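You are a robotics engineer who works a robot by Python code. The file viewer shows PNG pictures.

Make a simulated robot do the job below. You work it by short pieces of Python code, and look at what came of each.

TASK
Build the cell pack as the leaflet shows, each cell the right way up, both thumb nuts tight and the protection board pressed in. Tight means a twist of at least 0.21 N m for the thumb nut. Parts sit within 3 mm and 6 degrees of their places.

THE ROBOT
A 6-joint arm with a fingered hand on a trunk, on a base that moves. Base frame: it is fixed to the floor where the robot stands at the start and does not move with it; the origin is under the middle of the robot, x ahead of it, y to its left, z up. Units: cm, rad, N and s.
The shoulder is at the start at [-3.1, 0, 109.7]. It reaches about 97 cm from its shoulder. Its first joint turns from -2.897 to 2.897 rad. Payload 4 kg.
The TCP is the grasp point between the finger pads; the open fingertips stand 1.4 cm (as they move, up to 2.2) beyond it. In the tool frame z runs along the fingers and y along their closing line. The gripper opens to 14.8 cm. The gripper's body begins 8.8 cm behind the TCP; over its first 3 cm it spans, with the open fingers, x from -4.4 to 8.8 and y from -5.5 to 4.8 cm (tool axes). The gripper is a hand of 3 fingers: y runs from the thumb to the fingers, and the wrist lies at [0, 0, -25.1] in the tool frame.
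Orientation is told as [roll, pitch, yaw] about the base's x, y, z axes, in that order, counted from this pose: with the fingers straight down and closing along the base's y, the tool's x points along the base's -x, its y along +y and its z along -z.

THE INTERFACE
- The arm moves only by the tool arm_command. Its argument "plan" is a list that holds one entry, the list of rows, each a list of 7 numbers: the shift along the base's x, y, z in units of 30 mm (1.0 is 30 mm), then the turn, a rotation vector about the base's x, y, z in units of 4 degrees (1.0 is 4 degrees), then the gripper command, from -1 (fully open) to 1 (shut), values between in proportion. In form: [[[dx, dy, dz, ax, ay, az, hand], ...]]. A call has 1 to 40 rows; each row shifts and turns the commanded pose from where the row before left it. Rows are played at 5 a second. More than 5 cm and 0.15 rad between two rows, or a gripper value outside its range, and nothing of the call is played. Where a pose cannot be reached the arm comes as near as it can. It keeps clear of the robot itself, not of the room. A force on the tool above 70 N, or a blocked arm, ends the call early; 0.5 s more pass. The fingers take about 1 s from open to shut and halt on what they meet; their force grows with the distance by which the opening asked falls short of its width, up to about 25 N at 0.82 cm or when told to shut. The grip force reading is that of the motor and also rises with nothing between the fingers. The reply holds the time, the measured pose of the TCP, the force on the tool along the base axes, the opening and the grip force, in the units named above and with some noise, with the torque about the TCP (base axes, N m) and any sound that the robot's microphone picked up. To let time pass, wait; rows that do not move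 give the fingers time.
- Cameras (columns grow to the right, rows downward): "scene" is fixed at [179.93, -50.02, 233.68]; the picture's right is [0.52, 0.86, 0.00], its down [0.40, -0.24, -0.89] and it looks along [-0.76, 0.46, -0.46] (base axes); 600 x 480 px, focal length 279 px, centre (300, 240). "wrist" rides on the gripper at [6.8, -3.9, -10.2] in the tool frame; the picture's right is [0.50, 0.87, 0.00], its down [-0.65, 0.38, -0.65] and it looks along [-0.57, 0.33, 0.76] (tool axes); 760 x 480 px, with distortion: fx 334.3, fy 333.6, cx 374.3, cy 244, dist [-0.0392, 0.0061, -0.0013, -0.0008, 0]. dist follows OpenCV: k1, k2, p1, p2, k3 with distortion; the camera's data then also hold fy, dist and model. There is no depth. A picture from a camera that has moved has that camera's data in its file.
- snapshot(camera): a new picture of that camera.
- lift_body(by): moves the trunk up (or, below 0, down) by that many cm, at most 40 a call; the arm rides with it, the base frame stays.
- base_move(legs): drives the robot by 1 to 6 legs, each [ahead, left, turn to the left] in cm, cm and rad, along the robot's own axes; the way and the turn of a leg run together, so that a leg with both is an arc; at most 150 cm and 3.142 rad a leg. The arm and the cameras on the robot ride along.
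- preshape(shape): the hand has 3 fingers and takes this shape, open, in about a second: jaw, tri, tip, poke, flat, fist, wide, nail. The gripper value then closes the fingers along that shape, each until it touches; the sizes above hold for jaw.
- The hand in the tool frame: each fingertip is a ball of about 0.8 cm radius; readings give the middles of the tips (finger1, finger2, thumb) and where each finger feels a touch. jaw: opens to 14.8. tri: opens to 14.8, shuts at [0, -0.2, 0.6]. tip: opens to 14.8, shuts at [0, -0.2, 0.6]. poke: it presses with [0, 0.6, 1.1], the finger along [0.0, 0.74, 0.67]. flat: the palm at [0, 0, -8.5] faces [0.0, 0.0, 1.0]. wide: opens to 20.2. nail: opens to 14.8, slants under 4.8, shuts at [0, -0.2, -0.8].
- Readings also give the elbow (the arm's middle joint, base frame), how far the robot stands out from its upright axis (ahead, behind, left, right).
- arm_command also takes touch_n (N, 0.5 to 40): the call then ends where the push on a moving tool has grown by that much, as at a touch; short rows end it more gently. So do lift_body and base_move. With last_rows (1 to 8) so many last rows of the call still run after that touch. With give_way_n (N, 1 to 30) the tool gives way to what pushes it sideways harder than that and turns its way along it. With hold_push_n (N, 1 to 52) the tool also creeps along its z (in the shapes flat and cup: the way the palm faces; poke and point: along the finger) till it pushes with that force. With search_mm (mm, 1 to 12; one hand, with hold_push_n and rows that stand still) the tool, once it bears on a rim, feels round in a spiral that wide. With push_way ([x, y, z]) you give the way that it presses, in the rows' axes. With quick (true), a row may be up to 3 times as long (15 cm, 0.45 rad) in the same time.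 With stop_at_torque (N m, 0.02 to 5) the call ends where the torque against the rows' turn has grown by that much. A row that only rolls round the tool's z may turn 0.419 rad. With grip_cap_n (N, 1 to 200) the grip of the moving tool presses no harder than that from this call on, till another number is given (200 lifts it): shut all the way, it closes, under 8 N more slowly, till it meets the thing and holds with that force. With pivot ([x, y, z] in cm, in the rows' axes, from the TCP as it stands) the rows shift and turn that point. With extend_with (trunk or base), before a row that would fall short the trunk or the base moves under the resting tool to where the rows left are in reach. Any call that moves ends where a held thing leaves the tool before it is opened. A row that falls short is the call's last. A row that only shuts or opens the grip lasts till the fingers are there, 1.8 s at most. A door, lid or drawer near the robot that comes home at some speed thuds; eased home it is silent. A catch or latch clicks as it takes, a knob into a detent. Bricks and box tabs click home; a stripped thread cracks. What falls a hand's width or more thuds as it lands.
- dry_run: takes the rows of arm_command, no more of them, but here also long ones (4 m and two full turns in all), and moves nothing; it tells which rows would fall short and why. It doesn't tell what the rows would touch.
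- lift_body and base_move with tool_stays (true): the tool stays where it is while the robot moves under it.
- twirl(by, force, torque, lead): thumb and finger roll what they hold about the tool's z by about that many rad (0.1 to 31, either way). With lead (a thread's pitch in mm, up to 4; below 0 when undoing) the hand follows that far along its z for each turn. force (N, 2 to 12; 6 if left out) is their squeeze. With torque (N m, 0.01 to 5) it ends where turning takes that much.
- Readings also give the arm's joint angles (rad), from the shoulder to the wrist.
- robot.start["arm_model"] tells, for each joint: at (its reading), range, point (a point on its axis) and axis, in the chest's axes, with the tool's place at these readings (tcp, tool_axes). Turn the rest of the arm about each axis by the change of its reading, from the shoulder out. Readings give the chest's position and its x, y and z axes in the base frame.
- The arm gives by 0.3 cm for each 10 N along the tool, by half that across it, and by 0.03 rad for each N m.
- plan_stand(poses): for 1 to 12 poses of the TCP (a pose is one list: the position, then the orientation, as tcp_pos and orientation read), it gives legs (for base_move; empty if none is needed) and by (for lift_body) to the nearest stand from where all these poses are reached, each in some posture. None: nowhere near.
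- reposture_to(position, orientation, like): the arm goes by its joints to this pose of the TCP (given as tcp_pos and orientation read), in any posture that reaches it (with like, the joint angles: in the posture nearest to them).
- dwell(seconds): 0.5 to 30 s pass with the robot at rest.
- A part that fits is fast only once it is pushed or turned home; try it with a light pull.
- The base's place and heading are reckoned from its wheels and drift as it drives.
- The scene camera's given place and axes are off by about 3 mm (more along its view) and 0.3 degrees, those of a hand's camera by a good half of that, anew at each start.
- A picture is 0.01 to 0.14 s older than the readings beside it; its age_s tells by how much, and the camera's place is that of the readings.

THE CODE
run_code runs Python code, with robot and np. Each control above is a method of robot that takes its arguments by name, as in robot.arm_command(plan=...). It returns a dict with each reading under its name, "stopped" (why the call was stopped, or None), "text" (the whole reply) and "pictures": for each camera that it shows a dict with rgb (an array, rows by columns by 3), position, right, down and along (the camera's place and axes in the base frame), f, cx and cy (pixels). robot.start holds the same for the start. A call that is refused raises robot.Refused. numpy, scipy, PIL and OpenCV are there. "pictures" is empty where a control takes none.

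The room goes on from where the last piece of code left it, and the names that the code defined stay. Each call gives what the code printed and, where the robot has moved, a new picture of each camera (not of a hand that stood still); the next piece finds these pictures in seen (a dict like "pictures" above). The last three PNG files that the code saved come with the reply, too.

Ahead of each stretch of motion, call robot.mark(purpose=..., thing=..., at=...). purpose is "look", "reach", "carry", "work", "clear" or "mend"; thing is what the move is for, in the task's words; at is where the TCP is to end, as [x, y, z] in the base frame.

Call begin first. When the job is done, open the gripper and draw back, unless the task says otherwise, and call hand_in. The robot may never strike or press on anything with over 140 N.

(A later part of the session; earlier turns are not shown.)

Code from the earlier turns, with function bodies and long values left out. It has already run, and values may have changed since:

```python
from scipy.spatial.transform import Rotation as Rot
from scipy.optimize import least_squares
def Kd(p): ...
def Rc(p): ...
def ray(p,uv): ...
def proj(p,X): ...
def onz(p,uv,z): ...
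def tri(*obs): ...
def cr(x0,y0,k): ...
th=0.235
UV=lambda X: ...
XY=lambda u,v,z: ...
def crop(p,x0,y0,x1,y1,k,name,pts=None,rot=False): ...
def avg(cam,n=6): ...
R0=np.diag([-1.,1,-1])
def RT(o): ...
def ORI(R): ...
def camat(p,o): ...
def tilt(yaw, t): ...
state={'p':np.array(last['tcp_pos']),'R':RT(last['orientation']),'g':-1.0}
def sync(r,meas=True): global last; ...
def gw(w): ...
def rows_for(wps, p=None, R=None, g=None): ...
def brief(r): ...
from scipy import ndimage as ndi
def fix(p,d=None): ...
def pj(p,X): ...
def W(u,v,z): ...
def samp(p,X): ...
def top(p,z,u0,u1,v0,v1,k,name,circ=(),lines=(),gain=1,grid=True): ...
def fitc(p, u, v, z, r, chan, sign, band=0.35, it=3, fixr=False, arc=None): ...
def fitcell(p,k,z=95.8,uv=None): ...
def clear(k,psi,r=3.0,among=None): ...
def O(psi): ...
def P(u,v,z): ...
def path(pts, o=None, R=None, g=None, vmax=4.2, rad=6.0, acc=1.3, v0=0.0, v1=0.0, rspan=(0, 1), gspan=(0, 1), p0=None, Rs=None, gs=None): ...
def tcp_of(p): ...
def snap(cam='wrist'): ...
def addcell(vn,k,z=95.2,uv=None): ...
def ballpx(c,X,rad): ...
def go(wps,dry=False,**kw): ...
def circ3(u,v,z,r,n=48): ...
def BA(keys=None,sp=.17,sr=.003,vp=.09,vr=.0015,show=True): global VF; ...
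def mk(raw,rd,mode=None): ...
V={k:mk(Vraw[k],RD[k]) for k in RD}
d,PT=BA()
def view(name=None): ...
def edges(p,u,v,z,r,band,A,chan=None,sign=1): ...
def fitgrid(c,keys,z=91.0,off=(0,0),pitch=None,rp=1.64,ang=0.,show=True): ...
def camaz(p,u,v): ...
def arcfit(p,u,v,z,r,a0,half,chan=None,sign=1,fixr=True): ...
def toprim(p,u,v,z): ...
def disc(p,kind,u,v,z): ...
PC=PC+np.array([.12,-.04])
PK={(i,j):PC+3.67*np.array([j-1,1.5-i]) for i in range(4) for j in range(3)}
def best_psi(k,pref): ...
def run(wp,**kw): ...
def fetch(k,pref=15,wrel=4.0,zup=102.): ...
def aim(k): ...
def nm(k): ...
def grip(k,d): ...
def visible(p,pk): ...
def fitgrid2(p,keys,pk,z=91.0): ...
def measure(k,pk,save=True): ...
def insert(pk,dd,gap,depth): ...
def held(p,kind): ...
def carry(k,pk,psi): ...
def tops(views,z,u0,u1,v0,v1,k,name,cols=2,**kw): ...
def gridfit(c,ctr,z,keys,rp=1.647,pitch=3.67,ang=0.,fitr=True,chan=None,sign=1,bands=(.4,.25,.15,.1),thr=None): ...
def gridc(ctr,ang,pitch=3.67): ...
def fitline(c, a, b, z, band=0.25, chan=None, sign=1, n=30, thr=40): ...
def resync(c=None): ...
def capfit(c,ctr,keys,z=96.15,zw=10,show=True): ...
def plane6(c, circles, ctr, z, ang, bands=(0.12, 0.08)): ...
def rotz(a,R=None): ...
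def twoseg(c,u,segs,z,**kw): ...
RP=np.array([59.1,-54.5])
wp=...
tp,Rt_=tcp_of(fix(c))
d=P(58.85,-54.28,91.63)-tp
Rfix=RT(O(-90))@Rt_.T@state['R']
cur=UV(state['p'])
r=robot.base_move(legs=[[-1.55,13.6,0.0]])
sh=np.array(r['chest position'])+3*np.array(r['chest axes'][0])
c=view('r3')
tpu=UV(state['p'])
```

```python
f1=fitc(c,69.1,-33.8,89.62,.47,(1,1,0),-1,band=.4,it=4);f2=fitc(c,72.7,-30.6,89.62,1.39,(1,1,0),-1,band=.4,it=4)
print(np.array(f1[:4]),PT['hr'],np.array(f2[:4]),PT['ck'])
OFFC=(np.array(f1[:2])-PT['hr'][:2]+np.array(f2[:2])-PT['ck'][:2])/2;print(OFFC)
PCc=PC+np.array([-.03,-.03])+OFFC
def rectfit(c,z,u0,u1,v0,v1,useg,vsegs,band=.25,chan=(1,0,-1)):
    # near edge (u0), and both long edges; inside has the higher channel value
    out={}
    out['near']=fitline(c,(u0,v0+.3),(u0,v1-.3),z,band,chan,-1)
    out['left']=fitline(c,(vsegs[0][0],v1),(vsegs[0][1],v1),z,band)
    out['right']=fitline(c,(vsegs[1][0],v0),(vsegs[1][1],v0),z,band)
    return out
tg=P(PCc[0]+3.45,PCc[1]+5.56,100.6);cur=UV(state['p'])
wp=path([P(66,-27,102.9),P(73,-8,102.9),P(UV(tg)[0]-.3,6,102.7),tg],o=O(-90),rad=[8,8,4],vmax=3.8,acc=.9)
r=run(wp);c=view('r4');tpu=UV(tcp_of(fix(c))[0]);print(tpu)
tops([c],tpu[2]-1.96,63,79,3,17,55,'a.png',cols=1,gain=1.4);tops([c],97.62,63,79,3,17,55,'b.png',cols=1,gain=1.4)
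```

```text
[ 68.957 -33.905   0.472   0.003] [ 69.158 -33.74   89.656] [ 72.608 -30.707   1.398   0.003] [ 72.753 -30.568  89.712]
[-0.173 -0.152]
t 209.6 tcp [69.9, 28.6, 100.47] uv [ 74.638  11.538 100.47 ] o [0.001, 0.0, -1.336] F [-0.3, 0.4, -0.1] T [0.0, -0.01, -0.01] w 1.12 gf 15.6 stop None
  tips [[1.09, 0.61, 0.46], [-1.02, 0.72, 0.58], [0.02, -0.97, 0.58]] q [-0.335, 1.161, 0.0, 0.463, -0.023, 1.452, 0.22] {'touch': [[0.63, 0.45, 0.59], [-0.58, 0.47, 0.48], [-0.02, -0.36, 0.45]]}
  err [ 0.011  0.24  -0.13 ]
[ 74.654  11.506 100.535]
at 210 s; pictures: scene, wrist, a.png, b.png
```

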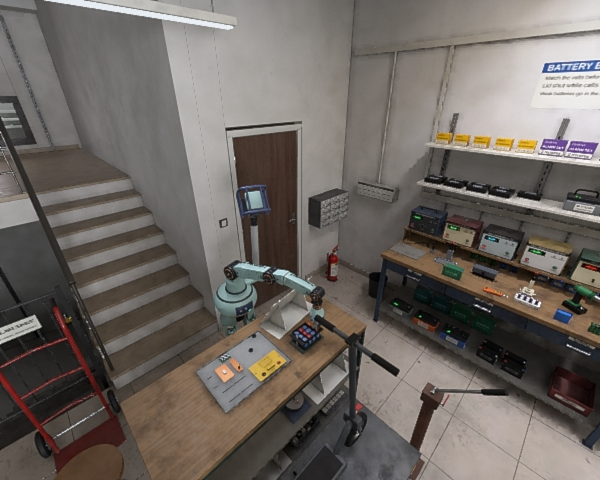

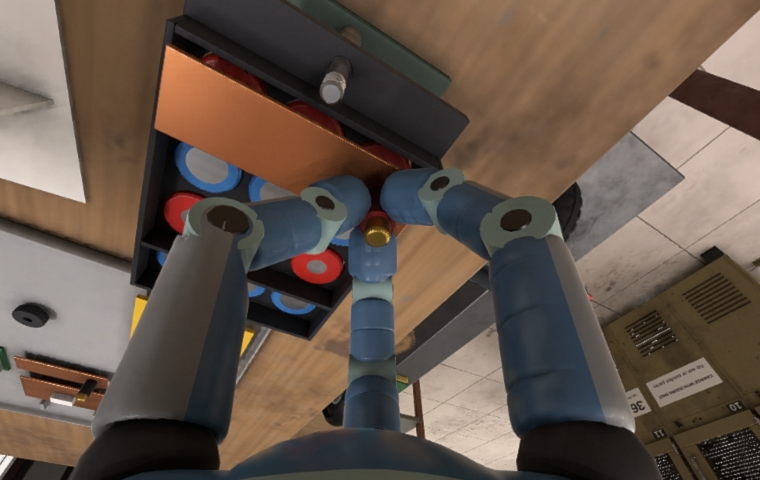

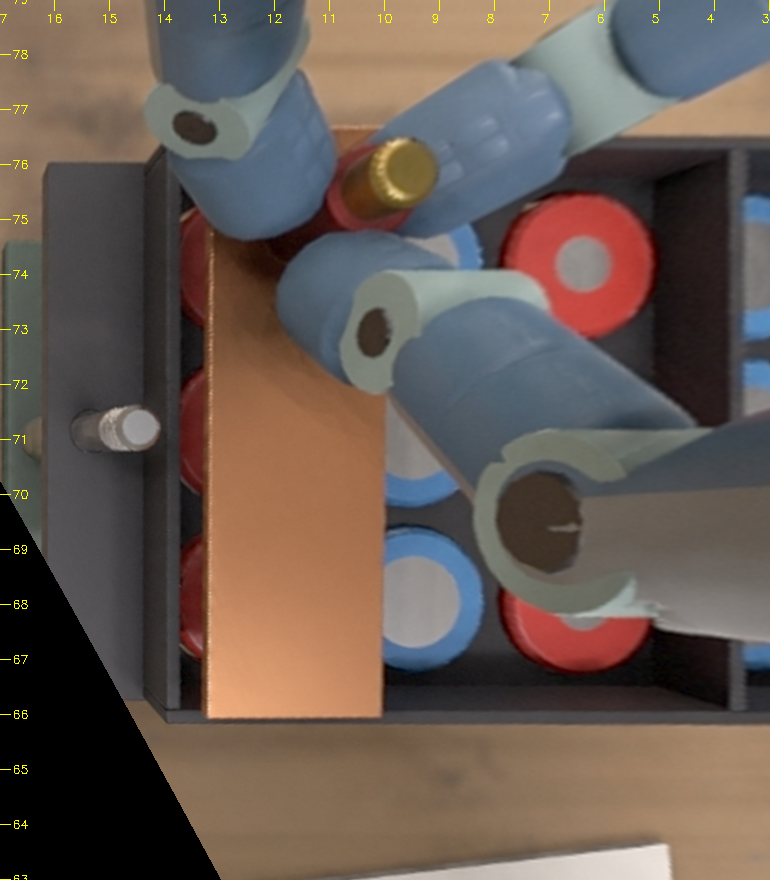

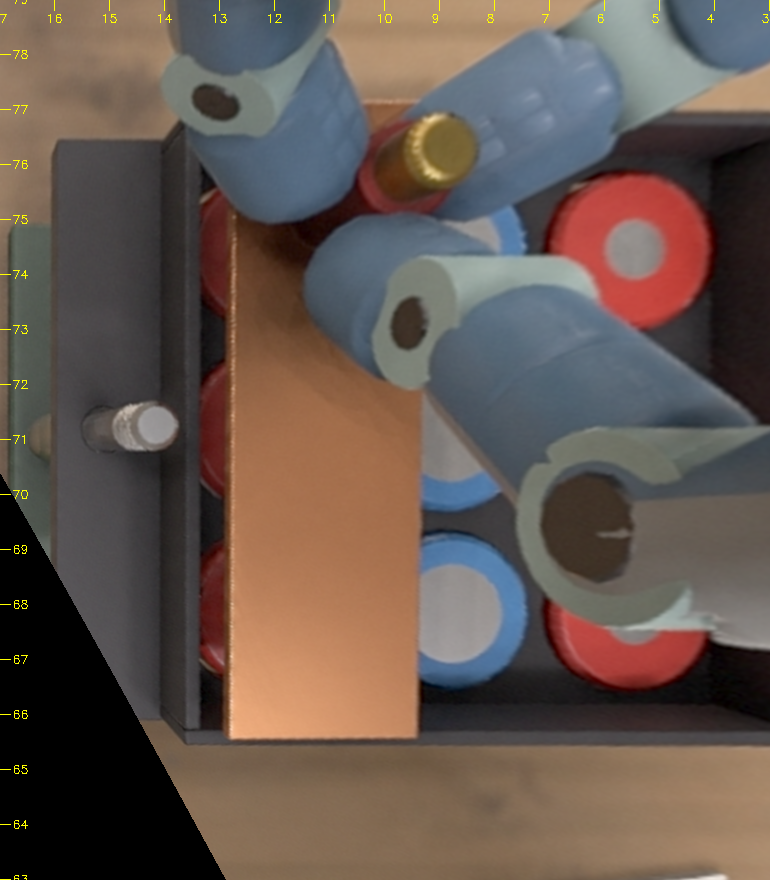

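```python
def scaled(c,q,z,z2):
    cam=UV(fix(c)['position']);return cam[:2]+(np.array(q)-cam[:2])*(cam[2]-z2)/(cam[2]-z)
def show(n,f): print(n,f[0],'slope %.4f n %d med %.3f'%f[1:]);return f
PCx,PZx,PAx=capfit(c,(71.2,5.9),list(PK))
zw=97.62
no=show('near outer',fitline(c,(65.45,0),(65.45,9),zw,.15));fo=show('far outer',fitline(c,(76.92,0),(76.92,5.5),zw,.15))
ni=show('near inner',fitline(c,(65.73,3),(65.73,9),zw,.1))
li=show('left inner',fitline(c,(66,13.36),(75,13.36),zw,.1));lo=show('left outer',fitline(c,(66,13.62),(75,13.62),zw,.1))
cam=UV(fix(c)['position']);zw2=cam[2]-(cam[2]-zw)*11.63/(fo[0][0]-no[0][0]);print('wall z',zw2,cam)
print('bay',[scaled(c,f[0],zw,zw2) for f in (no,fo,ni,li,lo)])
zp=tpu[2]-1.96
pn=show('p near',fitline(c,(65.95,10.3),(65.95,12.9),zp,.2));pf=show('p far',fitline(c,(76.68,10.5),(76.68,12.6),zp,.15,(1,0,0),1))
pr=show('p right',fitline(c,(66.3,10.02),(71.5,10.02),zp,.2));pl=show('p left',fitline(c,(66.3,13.2),(74,13.2),zp,.12,(1,1,1),-1))
c1=V['r1'];print('on the tray:');
show('p near',fitline(c1,(49.87,-55.5),(49.87,-52.9),89.56,.2));show('p right',fitline(c1,(50.2,-55.8),(55.5,-55.8),89.56,.2));show('p left',fitline(c1,(50.2,-52.6),(58,-52.6),89.56,.12,(1,1,1),-1));
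```

```text
(1, 0) 49 [0.004 0.007]
   (1, 1) 14 [-0.001  0.028]
   (1, 2) 13 [-0.054  0.025]
   (2, 0) 29 [-0.004 -0.01 ]
   (2, 2) 72 [ 0.006 -0.005]
   (3, 0) 11 [ 0.029 -0.11 ]
   (3, 1) 13 [ 0.027 -0.03 ]
   (3, 2) 41 [-0.016 -0.009]
pack centre [71.19   5.894] z 96.192 ang -0.001 at fixed z [71.191  5.858]
near outer [65.43  4.5 ] slope -0.0025 n 30 med 0.004
far outer [76.98  2.75] slope 0.0004 n 30 med 0.004
near inner [65.696  6.   ] slope -0.0022 n 30 med 0.004
left inner [70.5   13.362] slope -0.0001 n 30 med 0.004
left outer [70.5   13.621] slope 0.0012 n 30 med 0.003
wall z 97.528811263219 [ 70.763  18.324 110.727]
bay [array([65.393,  4.404]), array([77.023,  2.642]), array([65.661,  5.914]), array([70.498, 13.328]), array([70.498, 13.589])]
p near [65.951 11.6  ] slope 0.0057 n 30 med 0.001
p far [76.716 11.55 ] slope 0.0121 n 12 med 0.005
p right [68.9   10.018] slope -0.0155 n 30 med 0.003
p left [70.15  13.203] slope -0.0043 n 30 med 0.001
on the tray:
p near [ 49.865 -54.2  ] slope -0.0127 n 30 med 0.006
p right [ 52.85  -55.801] slope 0.0071 n 30 med 0.003
p left [ 54.1   -52.553] slope 0.0087 n 30 med 0.003
at 210 s; pictures: none, as the robot has not moved
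```

```python
top(c,97.53,64,79,-3.5,17,70,'a.png',gain=1.7)
for z in (99.0,99.2): print(z,np.array(fitc(c,71.2,14.65,z,.3,(1,1,1),1,band=.2,it=4)[:4]))
```

```text
99.0 [71.217 14.588  0.307  0.007]
99.2 [71.209 14.651  0.302  0.007]
at 210 s; pictures: a.png
```

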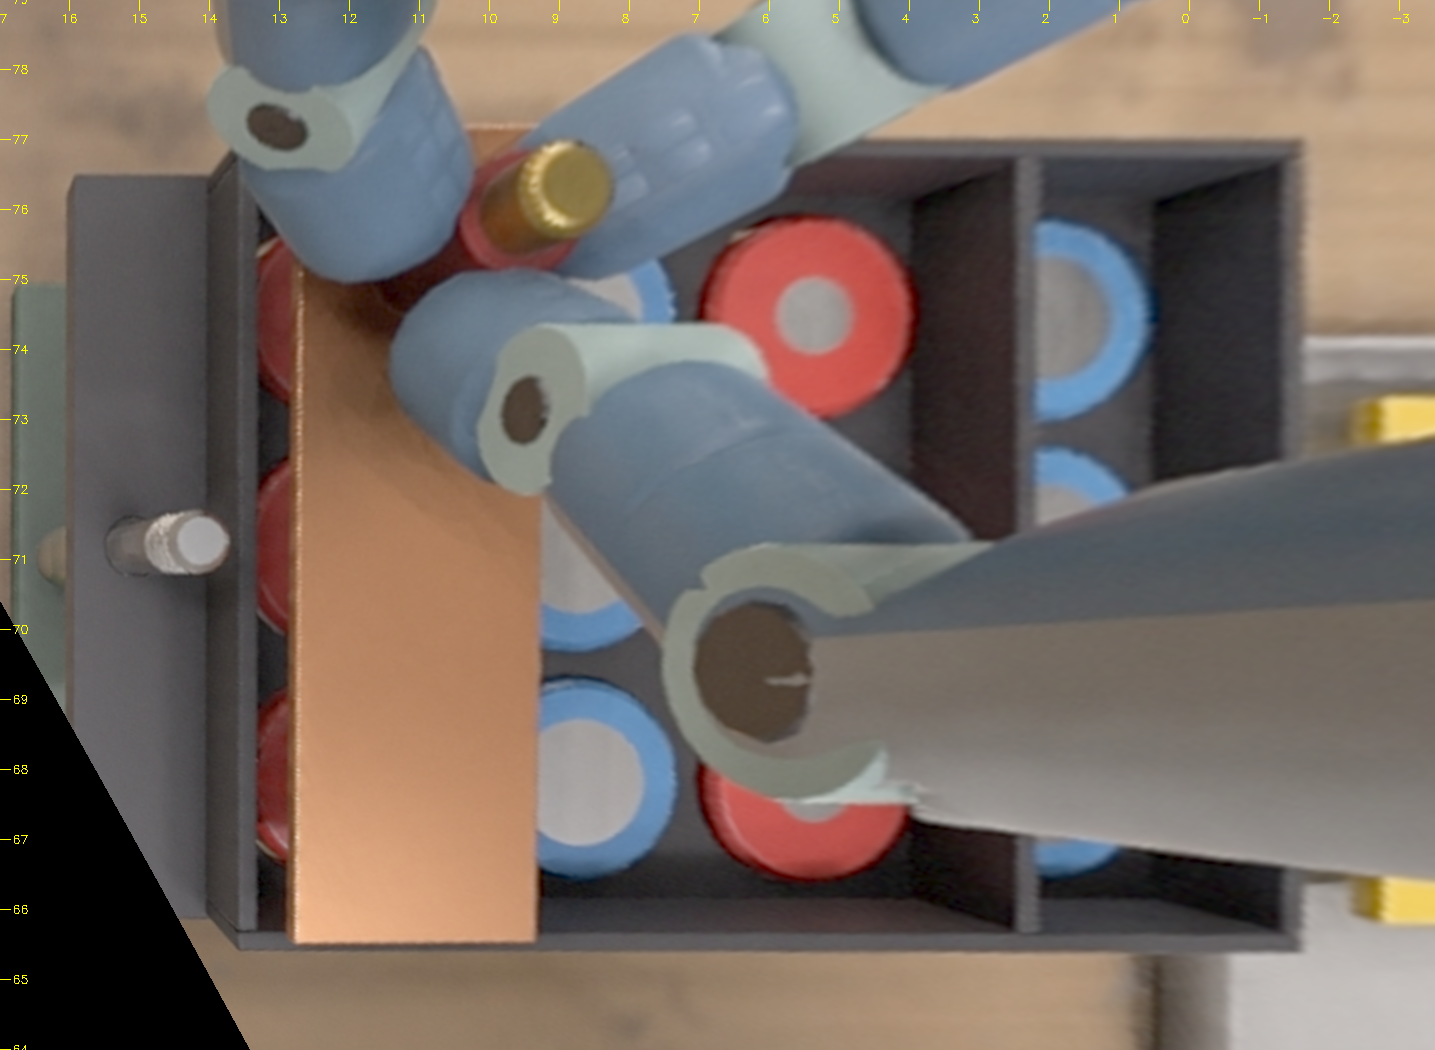

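```python
def edgefit(c,segs,x0,free,bands=(.25,.15,.1),prior=None,circ=None,show=True):
    # segs: list of (A,B,chan,sign) in part coordinates (u,v,z); x=(u,v,z,rx,ry,rz) in UV axes
    p=fix(c);x=np.array(x0,float)
    Tw=lambda x,Q:(lambda Y:W(Y[...,0],Y[...,1],Y[...,2]))(Q@Rot.from_rotvec(x[3:6]).as_matrix().T+x[:3])
    for band in bands:
        obs=[]
        for A,B,chan,sign in segs:
            A=np.array(A,float);B=np.array(B,float);L=np.linalg.norm(B-A);t=(B-A)/L;nn=np.array([-t[1],t[0],0]);n=max(6,int(L*5))
            S=A+(B-A)*np.linspace(0,1,n)[:,None];rs=np.linspace(-band,band,41);X=Tw(x,S[:,None]+rs[None,:,None]*nn)
            I=samp(p,X);G=ndi.gaussian_filter1d(I,1.5,axis=1,order=1,mode='nearest');G=np.linalg.norm(G,axis=2) if chan is None else sign*(G@np.array(chan,float))
            j0=G.argmax(1);j=np.clip(j0,1,39);i=np.arange(n);a,b,cc_=G[i,j-1],G[i,j],G[i,j+1]
            re=rs[j]+(rs[1]-rs[0])*np.clip(.5*(a-cc_)/(a-2*b+cc_-1e-9),-1,1);q=pj(p,X[:,20])
            ok=(j0>1)&(j0<39)&(b/(rs[1]-rs[0])>60)&(q[:,1]>3)&(q[:,0]>3)&(q[:,0]<756)
            Y=Tw(x,S+re[:,None]*nn)[ok]-p['position'];obs.append((A,B,Y/np.linalg.norm(Y,axis=1)[:,None]))
        def res(y,parts=False):
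            xx=x.copy();xx[free]=y;out=[]
            for A,B,D in obs:
                a,b=Tw(xx,A)-p['position'],Tw(xx,B)-p['position'];nrm=np.cross(a,b);nrm/=np.linalg.norm(nrm);out.append(D@nrm*334)
            for Q,px,wt in (circ or []): out.append((pj(p,Tw(xx,np.array(Q,float)))-px)*wt)
            if parts: return out
            if prior is not None: out.append([(xx[i]-m)/sd*.3 for i,(m,sd) in prior.items()])
            return np.concatenate(out)
        s=least_squares(res,x[free],loss='soft_l1',f_scale=.3);x[free]=s.x
    if show: print('pose',x[:3],x[3:]*1000,'| px',[(len(q),round(float(np.median(q)),2)) if len(q) else 0 for q in res(x[free],True)])
    return x
CU=(1,0,-1)
def platesegs(w,L=10.78,t=.2,far=None,right=(-5.1,0),left=(-5.1,3)):
    h=L/2;s=[((-h,-w/2+.25,0),(-h,w/2-.25,0),CU,-1),((right[0],-w/2,0),(right[1],-w/2,0),CU,1),((left[0],w/2,-t),(left[1],w/2,-t),CU,-1)]
    if far: s.append(((h,far[0],0),(h,far[1],0),CU,1))
    return s
c0=V['r0']
x0=edgefit(c0,platesegs(3.23,far=(.7,1.4),right=(-5.1,.5),left=(-5.1,5)),[55.33,-54.27,89.56,0,0,0],[0,1,2,5])
def brass(c,uvz):
    f=fitc(c,*uvz,.45,(1,1,-1),1,band=.2,it=4,arc=(np.degrees(camaz(fix(c),*uvz[:2]))+80,np.degrees(camaz(fix(c),*uvz[:2]))+280),fixr=True);return f
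f=brass(c0,(58.84,-54.27,92.25));print(np.array(f[:4]))
x1=edgefit(V['r1'],platesegs(3.23,far=(-1.3,-.8)),[55.25,-54.2,89.56,0,0,0],[0,1,2,3,4,5],prior={3:(0,.02)})
x3=edgefit(V['r3'],platesegs(3.23,far=(-1.3,-.8)),[55.45,-40.5,96.4,0,0,0],[0,1,2,3,4,5],prior={3:(0,.02)})
x4=edgefit(c,platesegs(3.23,far=(-1.3,-.8)),[71.33,11.61,98.5,0,0,0],[0,1,2,3,4,5],prior={3:(0,.02)})
for vn,x in (('r1',x1),('r3',x3),('r4',x4)):
    t=UV(tcp_of(fix(V[vn]))[0]);R=Rot.from_rotvec(x[3:]).as_matrix();print(vn,'grip point rel tcp',x[:3]+R@[3.51,0,1.4]-t,'brass px',pj(fix(V[vn]),W(*(x[:3]+R@[3.51,0,2.69]))),brass(V[vn],t+[.08,0,.75])[4])
```

```text
pose [ 55.264 -54.307  89.487] [0.    0.    0.206] | px [(13, -0.01), (28, -0.04), (50, 0.0), (6, 0.64)]
[ 58.847 -54.201   0.45    0.024]
pose [ 55.265 -54.146  89.601] [ 7.659 -2.289  4.954] | px [(13, -0.01), (25, -0.01), (40, -0.04), (6, -0.07)]
pose [ 55.468 -40.527  96.478] [ 26.128 -14.993   7.007] | px [(13, 0.01), (22, 0.04), (40, -0.01), (6, 0.04)]
pose [71.253 11.54  98.562] [ 52.401 -36.548  15.62 ] | px [(13, -0.11), (25, -0.05), (40, 0.07), (6, 0.09)]
r1 grip point rel tcp [ 0.027  0.068 -0.512] brass px [375.038 237.035] [376.078 236.358]
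r3 grip point rel tcp [ 0.083  0.043 -0.502] brass px [375.322 238.533] [376.251 237.304]
r4 grip point rel tcp [ 0.056  0.011 -0.446] brass px [373.218 240.078] [377.    236.643]
at 210 s; pictures: none, as the robot has not moved
```

```python
BO=np.array([-1.0,.7])
for vn,x in (('r1',x1),('r3',x3),('r4',x4)):
    t=UV(tcp_of(fix(V[vn]))[0]);b=brass(V[vn],t+[.08,0,.75])[4]+BO
    x=edgefit(V[vn],platesegs(3.23,far=(-1.3,-.8)),x,[0,1,2,3,4,5],prior={3:(0,.02)},circ=[((3.51,0,2.69),b,4)],bands=(.15,.1))
    R=Rot.from_rotvec(x[3:]).as_matrix();print(vn,'grip rel',x[:3]+R@[3.51,0,1.4]-t,'corners',*[x[:3]+R@[a,b_,-.2] for a in(-5.39,5.39) for b_ in (-1.615,1.615)])
x4=x
```

```text
pose [ 55.267 -54.146  89.6  ] [ 7.64  -1.738  4.527] | px [(13, -0.0), (25, -0.02), (40, -0.04), (6, -0.06), (2, 0.0)]
r1 grip rel [ 0.029  0.066 -0.514] corners [ 49.884 -55.784  89.379] [ 49.87  -52.554  89.403] [ 60.664 -55.735  89.397] [ 60.65  -52.505  89.422]
pose [ 55.461 -40.532  96.465] [ 20.074 -16.992   8.301] | px [(13, -0.03), (22, -0.03), (40, 0.05), (6, 0.11), (2, 0.03)]
r3 grip rel [ 0.073  0.05  -0.507] corners [ 50.089 -42.187  96.141] [ 50.061 -38.957  96.205] [ 60.867 -42.099  96.325] [ 60.839 -38.87   96.389]
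pose [71.312 11.544 98.554] [ 47.868 -12.833   5.547] | px [(13, -0.3), (25, -0.18), (40, 0.27), (6, 0.29), (2, 5.34)]
r4 grip rel [ 0.15  -0.011 -0.537] corners [65.935  9.912 98.207] [65.916 13.138 98.362] [76.714  9.969 98.347] [76.695 13.195 98.502]
at 210 s; pictures: none, as the robot has not moved
```

```python
t=UV(tcp_of(fix(c))[0]);b=brass(c,t+[.08,0,.75])[4]+BO
gp=pj(fix(c),W(*(t+[.073,.05,-.507])))
sg=platesegs(3.23,far=(-1.3,-.8));sg=[sg[0],sg[1],sg[3],((-5.1,1.615,0),(3,1.615,0),(0,1,1),-1)]
for segs in (sg[:3],sg):
    x=edgefit(c,segs,[71.36,11.57,98.55,.02,-.02,.008],[0,1,2,3,4,5],prior={3:(.02,.01),2:(t[2]-1.97,.04)},circ=[((3.51,0,2.69),b,3),((3.51,0,1.4),gp,1)],bands=(.15,.1))
    R=Rot.from_rotvec(x[3:]).as_matrix();print('grip rel',x[:3]+R@[3.51,0,1.4]-t,'corners',*[x[:3]+R@[a,b_,-.2] for a in(-5.39,5.39) for b_ in (-1.615,1.615)])
print(ORI(tcp_of(fix(c))[1]),ORI(tcp_of(fix(V['r3']))[1]))
```

```text
pose [71.267 11.587 98.558] [  4.029 -28.923   4.753] | px [(13, -0.0), (25, 0.03), (6, 0.03), (2, -0.0), (2, 0.26)]
grip rel [ 0.081  0.091 -0.476] corners [65.893  9.947 98.195] [65.877 13.177 98.208] [76.668  9.998 98.507] [76.653 13.228 98.52 ]
pose [71.269 11.579 98.548] [  9.28  -27.133   6.767] | px [(13, -0.03), (25, -0.12), (6, 0.13), (40, 0.04), (2, 0.04), (2, 0.23)]
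grip rel [ 0.086  0.082 -0.492] corners [65.898  9.93  98.187] [65.876 13.16  98.216] [76.674 10.001 98.479] [76.651 13.231 98.509]
[-0.    -0.001 -1.337] [-0.004 -0.004 -1.335]
at 210 s; pictures: none, as the robot has not moved
```

```python
p0=state['p']+P(-.06,-.05,0)
r=go([dict(p=p0+[0,0,-.35],R=rotz(-.007),n=1),dict(p=p0+[0,0,-1.72],n=6)],touch_n=2)
c=view('r5');t=UV(tcp_of(fix(c))[0]);print(t)
top(c,97.53,64,79,7,17,70,'a.png',gain=1.5)
```

```text
t 211.2 tcp [69.97, 28.46, 98.8] uv [74.674 11.386 98.8  ] o [0.003, 0.002, -1.345] F [0.2, -0.3, -0.4] T [-0.05, -0.02, 0.02] w 1.08 gf 16.0 stop None
  tips [[1.09, 0.61, 0.46], [-1.02, 0.72, 0.58], [-0.01, -0.86, 0.49]] q [-0.333, 1.148, 0.0, 0.534, -0.023, 1.391, 0.229] {'touch': [[0.6, 0.5, 0.44], [-0.57, 0.55, 0.56], [-0.04, -0.33, 0.49]]}
  err [ 0.106  0.138 -0.08 ]
[74.522 11.404 98.868]
at 211 s; pictures: scene, wrist, a.png
```

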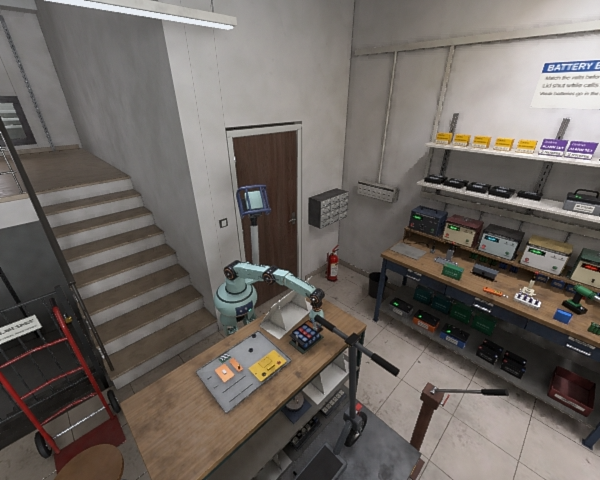

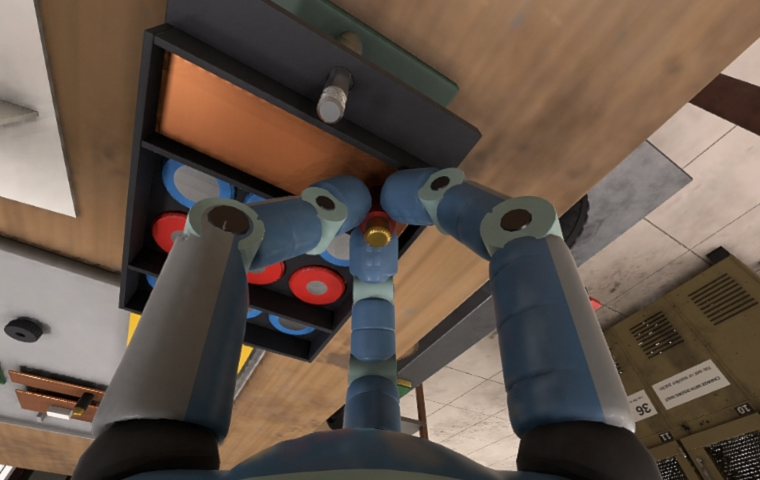

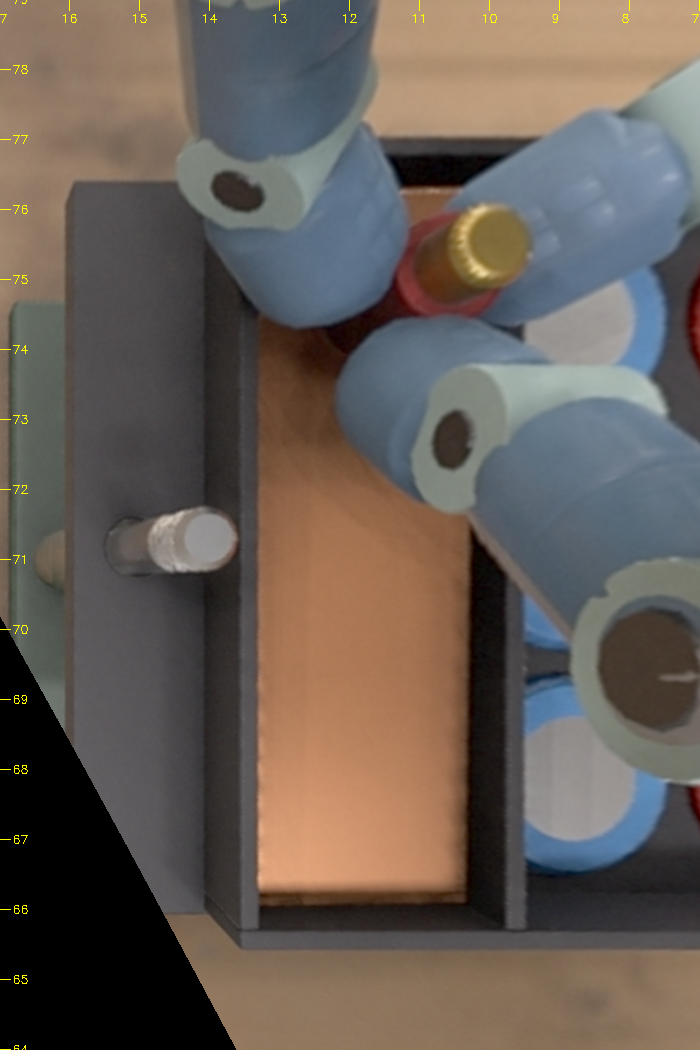

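```python
WH=(0,1,1)
for vn,z in (('a_B6',89.56),('a_B4',89.56),('a_R5',89.56)):
    print(vn,UV(fix(V[vn])['position']))
tops(['a_B6','a_B4','a_R5','h2','a_R6','r3'],90.8,52,59,-50,-43,70,'a.png',cols=3,gain=1.0)
```

```text
a_B6 [ 49.636 -32.586 107.289]
a_B4 [ 40.955 -37.84  107.169]
a_R5 [ 40.955 -53.981 107.298]
at 211 s; pictures: a.png
```

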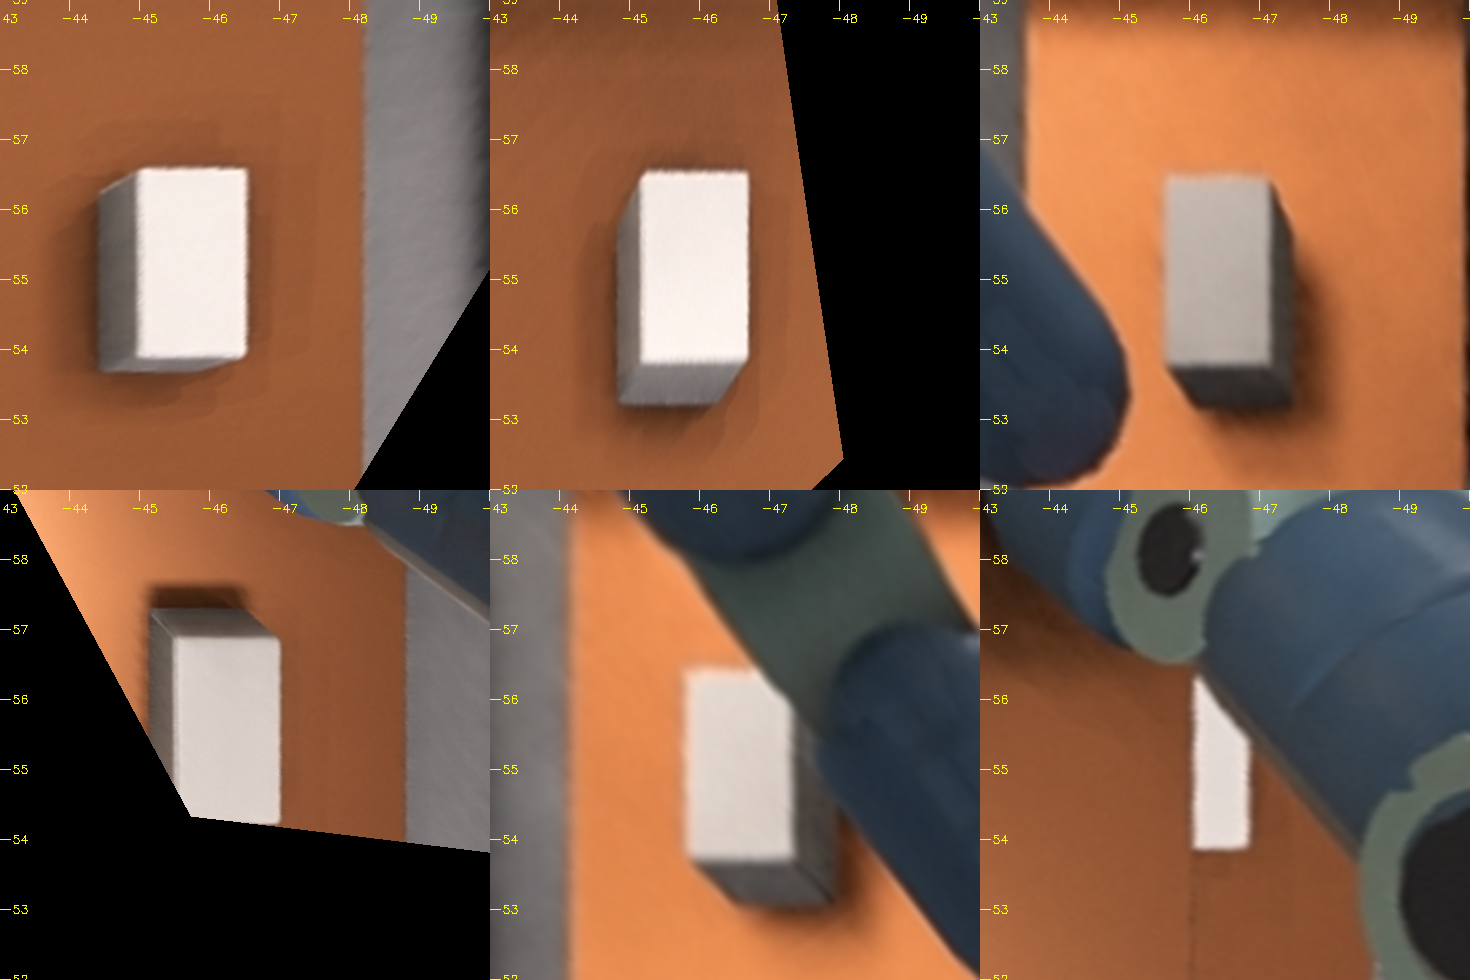

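```python
c0=fix(camat([0,0,0],[0,0,0]))
for nmx,px in (('w1.1 dip',(324,202)),('w1.1 knuckle',(228,219)),('w2.7 dip',(295,188)),('w2.7 knuckle',(191,209))):
    o_,v_=ray(c0,px);o_=R0.T@o_;v_=R0.T@v_;print(nmx,o_+v_*(1.0-o_[0])/v_[0])
cur=UV(state['p'])
robot.mark(purpose="clear",thing="plate with red post",at=list(P(cur[0],cur[1],102.5)))
go([dict(g=gw(2.3),n=1)],quiet=True)
KN=np.array([55.35,-46.16])+OFFC
robot.mark(purpose="reach",thing="middle plate",at=list(P(KN[0]-.35,KN[1],90.9)))
wp=path([P(cur[0],cur[1],102.6),P(69,-13,102.6),P(KN[0]-.35,KN[1],98.5),P(KN[0]-.35,KN[1],92.6)],o=O(-90),g=gw(3.6),rad=[1.8,10,4],gspan=(.15,.8),vmax=4.5,acc=1.3)
r=run(wp);c=view('m0');print(UV(tcp_of(fix(c))[0]))
tops([c],89.5,48,63,-52,-38,60,'a.png',cols=1,gain=1.2);crop(snap('scene'),282,305,332,360,16,'b.png')
```

```text
w1.1 dip [ 1.    -2.362 -1.464]
w1.1 knuckle [ 1.    -4.567 -3.837]
w2.7 dip [ 1.    -3.331 -1.426]
w2.7 knuckle [ 1.    -5.363 -3.991]
  err [ 0.104  0.128 -0.06 ]
t 216.7 tcp [63.82, -32.13, 92.61] uv [ 54.585 -46.107  92.61 ] o [0.002, 0.007, -1.336] F [0.0, 0.1, 0.2] T [0.02, 0.0, -0.01] w 3.52 gf 0.1 stop None
  tips [[2.19, 1.32, 0.63], [-2.33, 1.29, 0.56], [0.03, -2.65, 0.63]] q [0.593, 0.974, 0.0, 1.1, 0.052, 1.014, -0.738] {}
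  err [-0.243  0.205  0.01 ]
[ 54.539 -46.016  92.616]
at 217 s; pictures: scene, wrist, a.png, b.png
```

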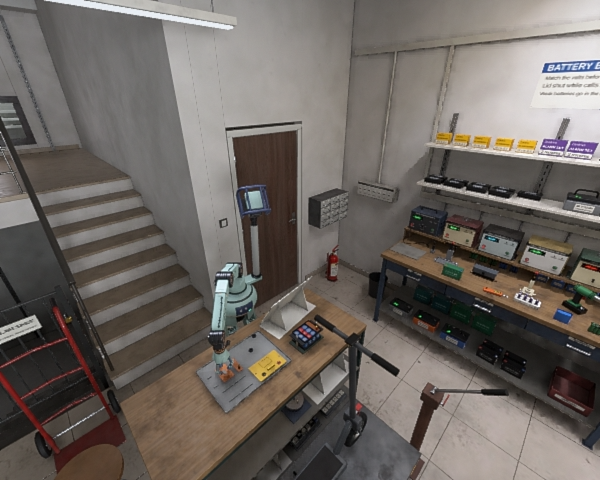

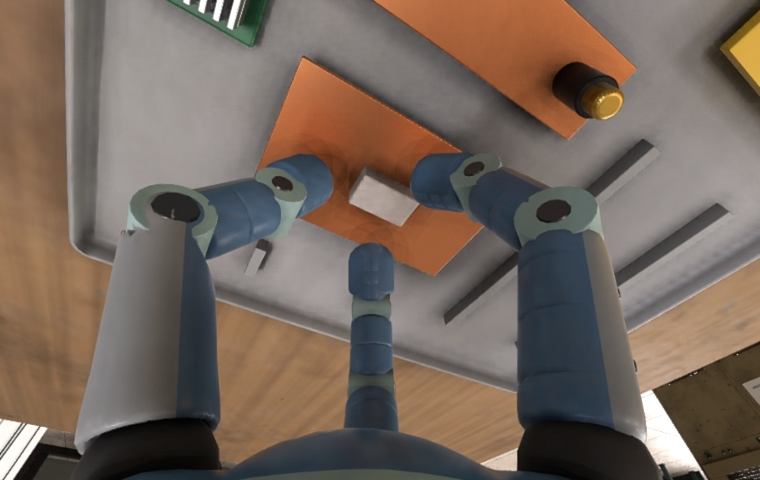

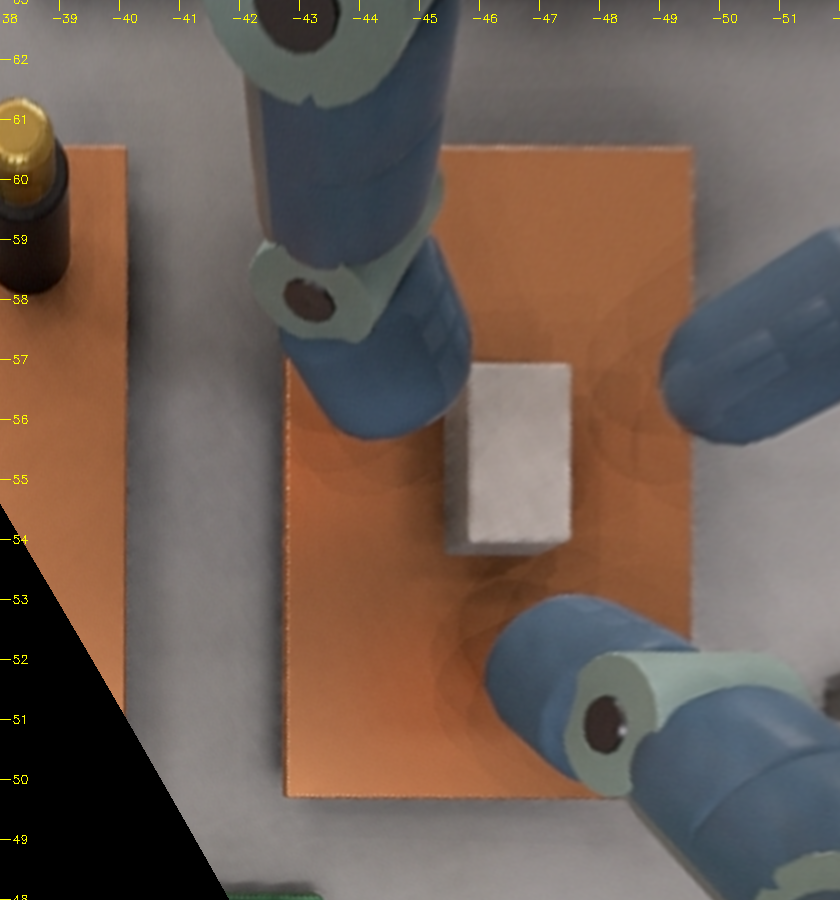

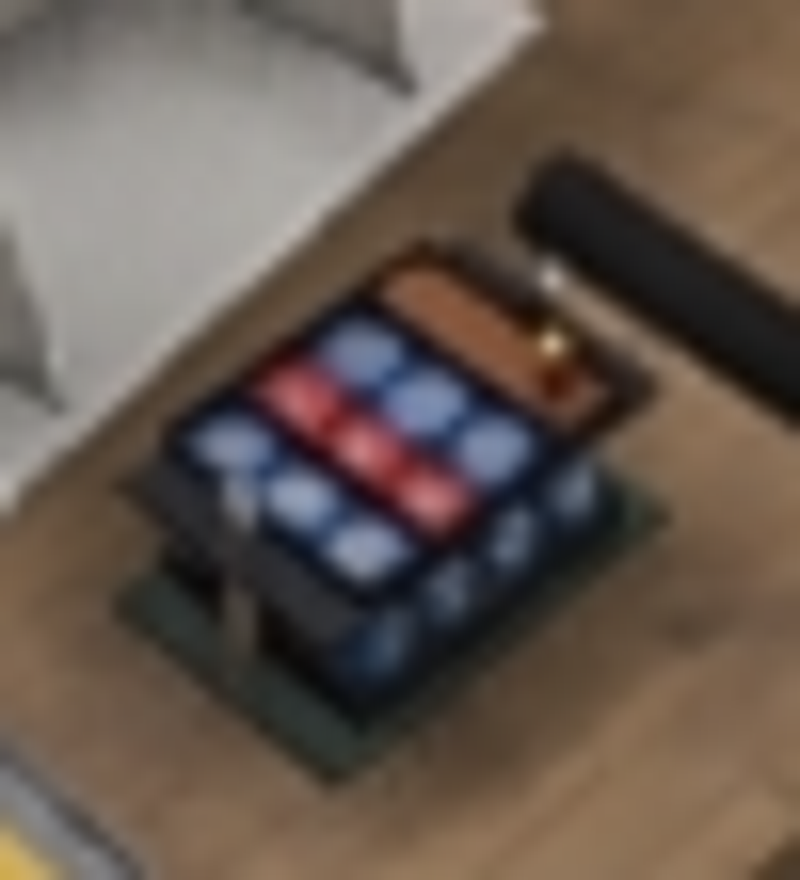

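```python
def msegs(far=(-3.1,-.3),right=(-5.1,-3.4),left=(-5.1,1.0),near=(-1.0,3.1),w=6.72,L=10.78,t=.2):
    h=L/2;s=[((-h,near[0],0),(-h,near[1],0),CU,-1),((left[0],w/2,-t),(left[1],w/2,-t),CU,-1),((h,far[0],0),(h,far[1],0),CU,1)]
    if right: s.append(((right[0],-w/2,0),(right[1],-w/2,0),CU,1))
    return s
xm0=edgefit(c,msegs(far=(-3.1,.4),right=(3.4,5.1),near=(-1.5,3.1)),[55.1,-46.13,89.56,0,0,0],[0,1,2,5])
tp,Rt_=tcp_of(fix(c));d=P(xm0[0]-.35,xm0[1],xm0[2]+1.4)-tp;print(UV(d))
Rfix=RT([0,0,th-np.pi/2+xm0[5]])@Rt_.T@state['R'];p1=state['p']+d
r=go([dict(p=p1+[0,0,.55],R=Rfix,n=2),dict(p=p1+[0,0,-.35],n=5)],touch_n=2)
c=view('m1');t=UV(tcp_of(fix(c))[0]);print(t)
xm1=edgefit(c,msegs(far=(-3.1,.0),right=None,near=(0,3.1),left=(-5.1,-1.5)),xm0,[0,1,2,5]);print('rel',xm1[:3]-t)
```

```text
pose [ 55.095 -46.129  89.576] [ 0.     0.    -0.055] | px [(23, -0.01), (30, -0.01), (17, 0.04), (8, -0.12)]
[ 0.207 -0.113 -1.641]
t 218.6 tcp [64.24, -32.13, 91.13] uv [ 54.993 -46.205  91.13 ] o [-0.004, -0.001, -1.334] F [0.5, -0.2, -0.3] T [0.0, 0.0, -0.01] w 3.56 gf 0.1 stop stopped in row 7: the force on the tool changed by as much as was asked; the commanded pose now lies on the row's line, as far along as the tool got
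  tips [[2.19, 1.32, 0.63], [-2.14, 1.32, 0.6], [0.03, -2.65, 0.63]] q [0.588, 1.009, 0.0, 1.075, 0.042, 1.004, -0.728] {}
  err [0. 0. 0.]
[ 54.917 -46.187  91.116]
pose [ 55.161 -46.118  89.572] [0.    0.    1.432] | px [(15, -0.04), (18, -0.0), (15, 0.01)]
rel [ 0.244  0.069 -1.544]
at 219 s; pictures: scene, wrist
```

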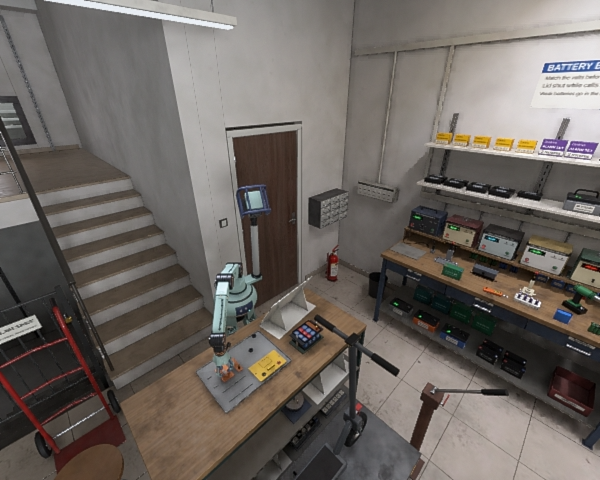

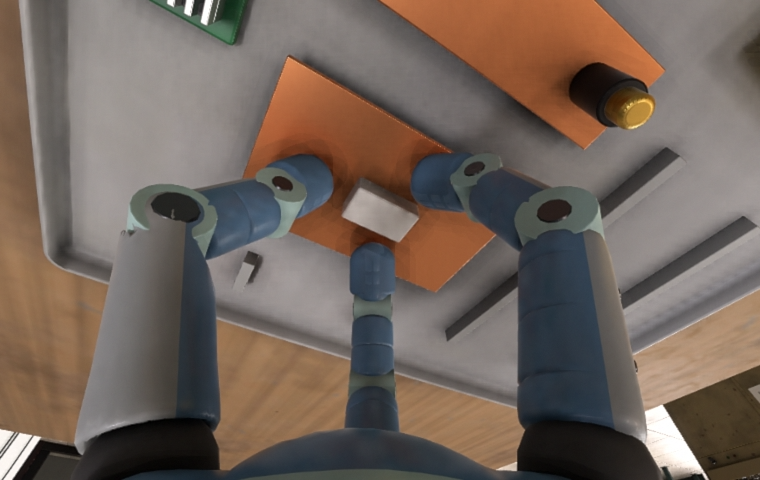

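```python
resync(c)
r=go([dict(p=state['p']+P(-.07,.05,-.08),n=1),dict(n=3),dict(g=1.0,n=1),dict(n=3)],hold_push_n=5,grip_cap_n=12);sync(r)
print(r.get('mean force'))
c=view('m2');t=UV(tcp_of(fix(c))[0]);print(t)
xm2=edgefit(c,msegs(far=(-3.1,.0),right=None,near=(0,3.1),left=(-5.1,-1.5)),xm1,[0,1,2,5]);print('rel',xm2[:3]-t)
crop(c,280,130,480,300,6,'a.png')
```

```text
resync [ 54.917 -46.187  91.116] [-0.004 -0.003 -1.569]
t 220.7 tcp [64.13, -32.27, 90.88] uv [ 54.854 -46.315  90.88 ] o [-0.003, -0.002, -1.334] F [-2.0, 0.4, 4.5] T [-0.04, 0.07, 0.01] w 1.72 gf 12.1 stop None
  tips [[1.37, 0.63, 0.5], [-1.39, 0.78, 0.54], [0.04, -1.58, 0.53]] q [0.59, 1.005, 0.0, 1.084, 0.044, 0.995, -0.73] {'touch': [[0.77, 0.69, 0.51], [-0.87, 0.81, 0.56], [-0.05, -1.21, 0.84]]}
  err [ 0.007 -0.178 -0.156]
[0.27, -0.09, 5.21]
[ 54.84  -46.278  91.01 ]
pose [ 55.155 -46.239  89.528] [ 0.     0.    -0.009] | px [(15, 0.01), (18, -0.0), (15, 0.02)]
rel [ 0.315  0.039 -1.483]
at 221 s; pictures: scene, wrist, a.png
```

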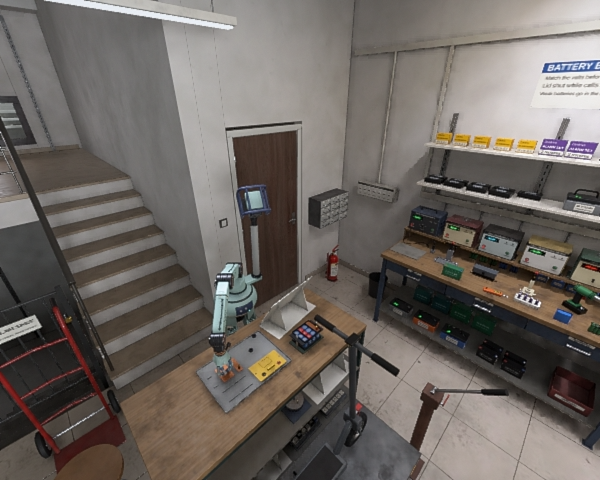

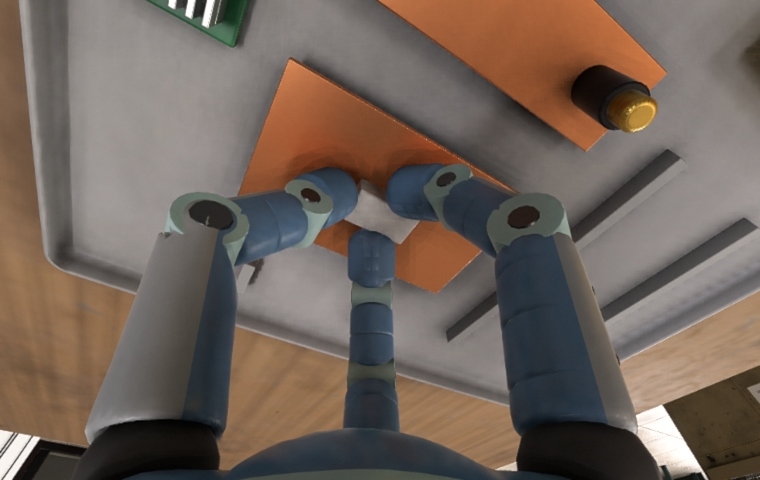

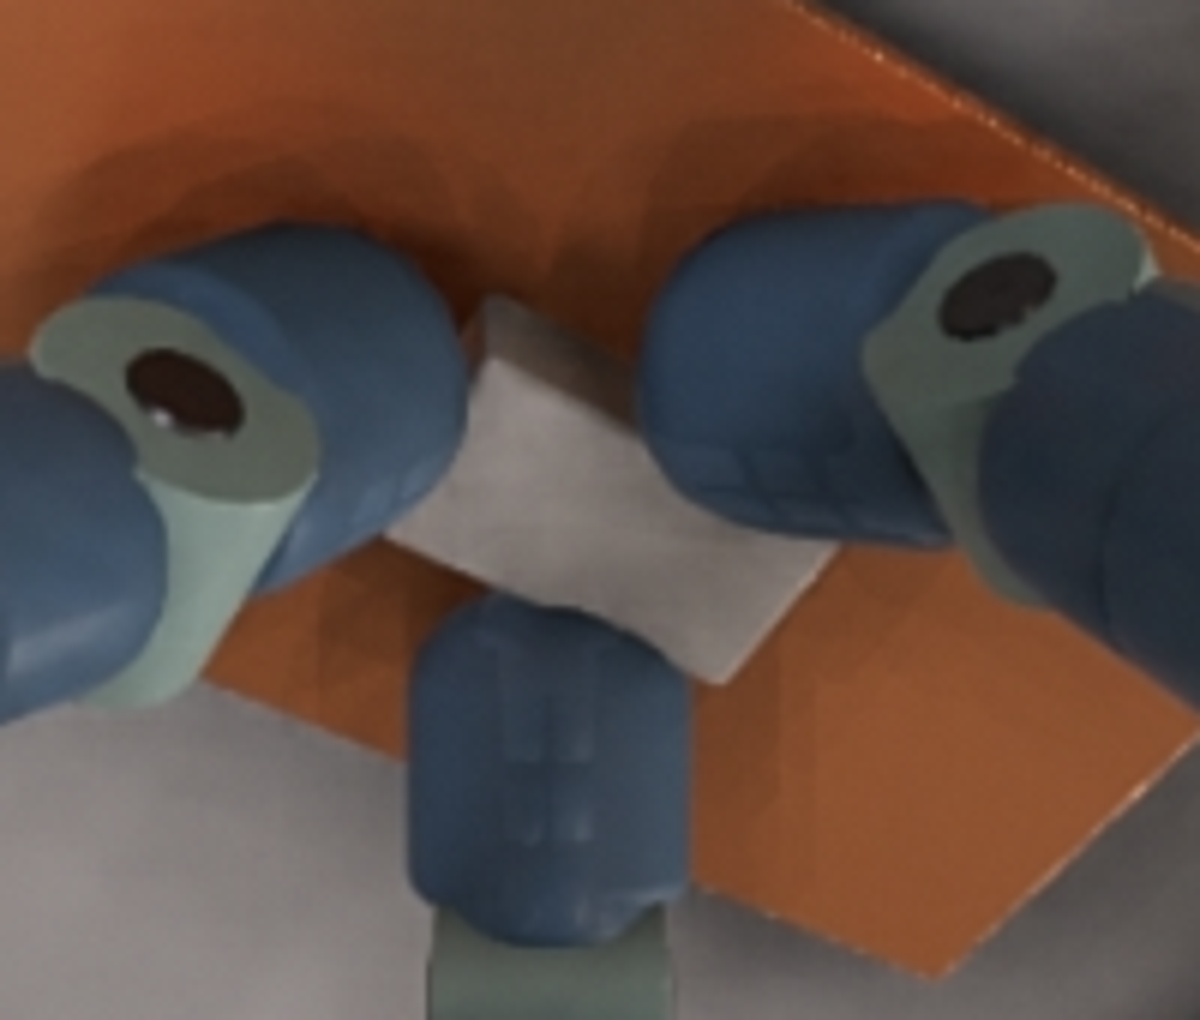

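```python
resync(c);robot.mark(purpose="carry",thing="middle plate",at=list(P(70.9,5.98,98.2)))
p0=state['p']
r=go([dict(p=p0+[0,0,.4],n=1),dict(p=p0+[0,0,2.0],n=2),dict(p=p0+[0,0,4.4],n=2)])
c=view('m3');t=UV(tcp_of(fix(c))[0]);print(t)
xm3=edgefit(c,msegs(far=(-3.1,.0),right=None,near=(0,3.1),left=(-5.1,-1.5)),[*(t+[.32,.04,-1.48]),0,0,0],[0,1,2,3,4,5],prior={3:(0,.02),4:(0,.02),2:(t[2]-1.48,.1)});print('rel',xm3[:3]-t)
```

```text
resync [ 54.84  -46.278  91.01 ] [-0.003 -0.003 -1.569]
t 222.1 tcp [64.12, -32.17, 95.14] uv [ 54.867 -46.216  95.14 ] o [-0.003, -0.002, -1.334] F [0.2, 0.1, -1.6] T [0.0, 0.06, 0.0] w 1.61 gf 12.1 stop None
  tips [[1.33, 0.69, 0.51], [-1.39, 0.72, 0.58], [-0.03, -1.25, 0.61]] q [0.592, 0.942, 0.0, 1.082, 0.042, 1.059, -0.73] {'touch': [[0.83, 0.67, 0.5], [-0.88, 0.69, 0.49], [0.02, -0.85, 0.5]]}
  err [ 0.027  0.062 -0.27 ]
[ 54.776 -46.253  95.192]
pose [ 55.261 -46.185  93.779] [ 0.952 17.242  1.911] | px [(15, 0.02), (18, -0.03), (15, 0.01)]
rel [ 0.485  0.068 -1.412]
at 222 s; pictures: scene, wrist
```

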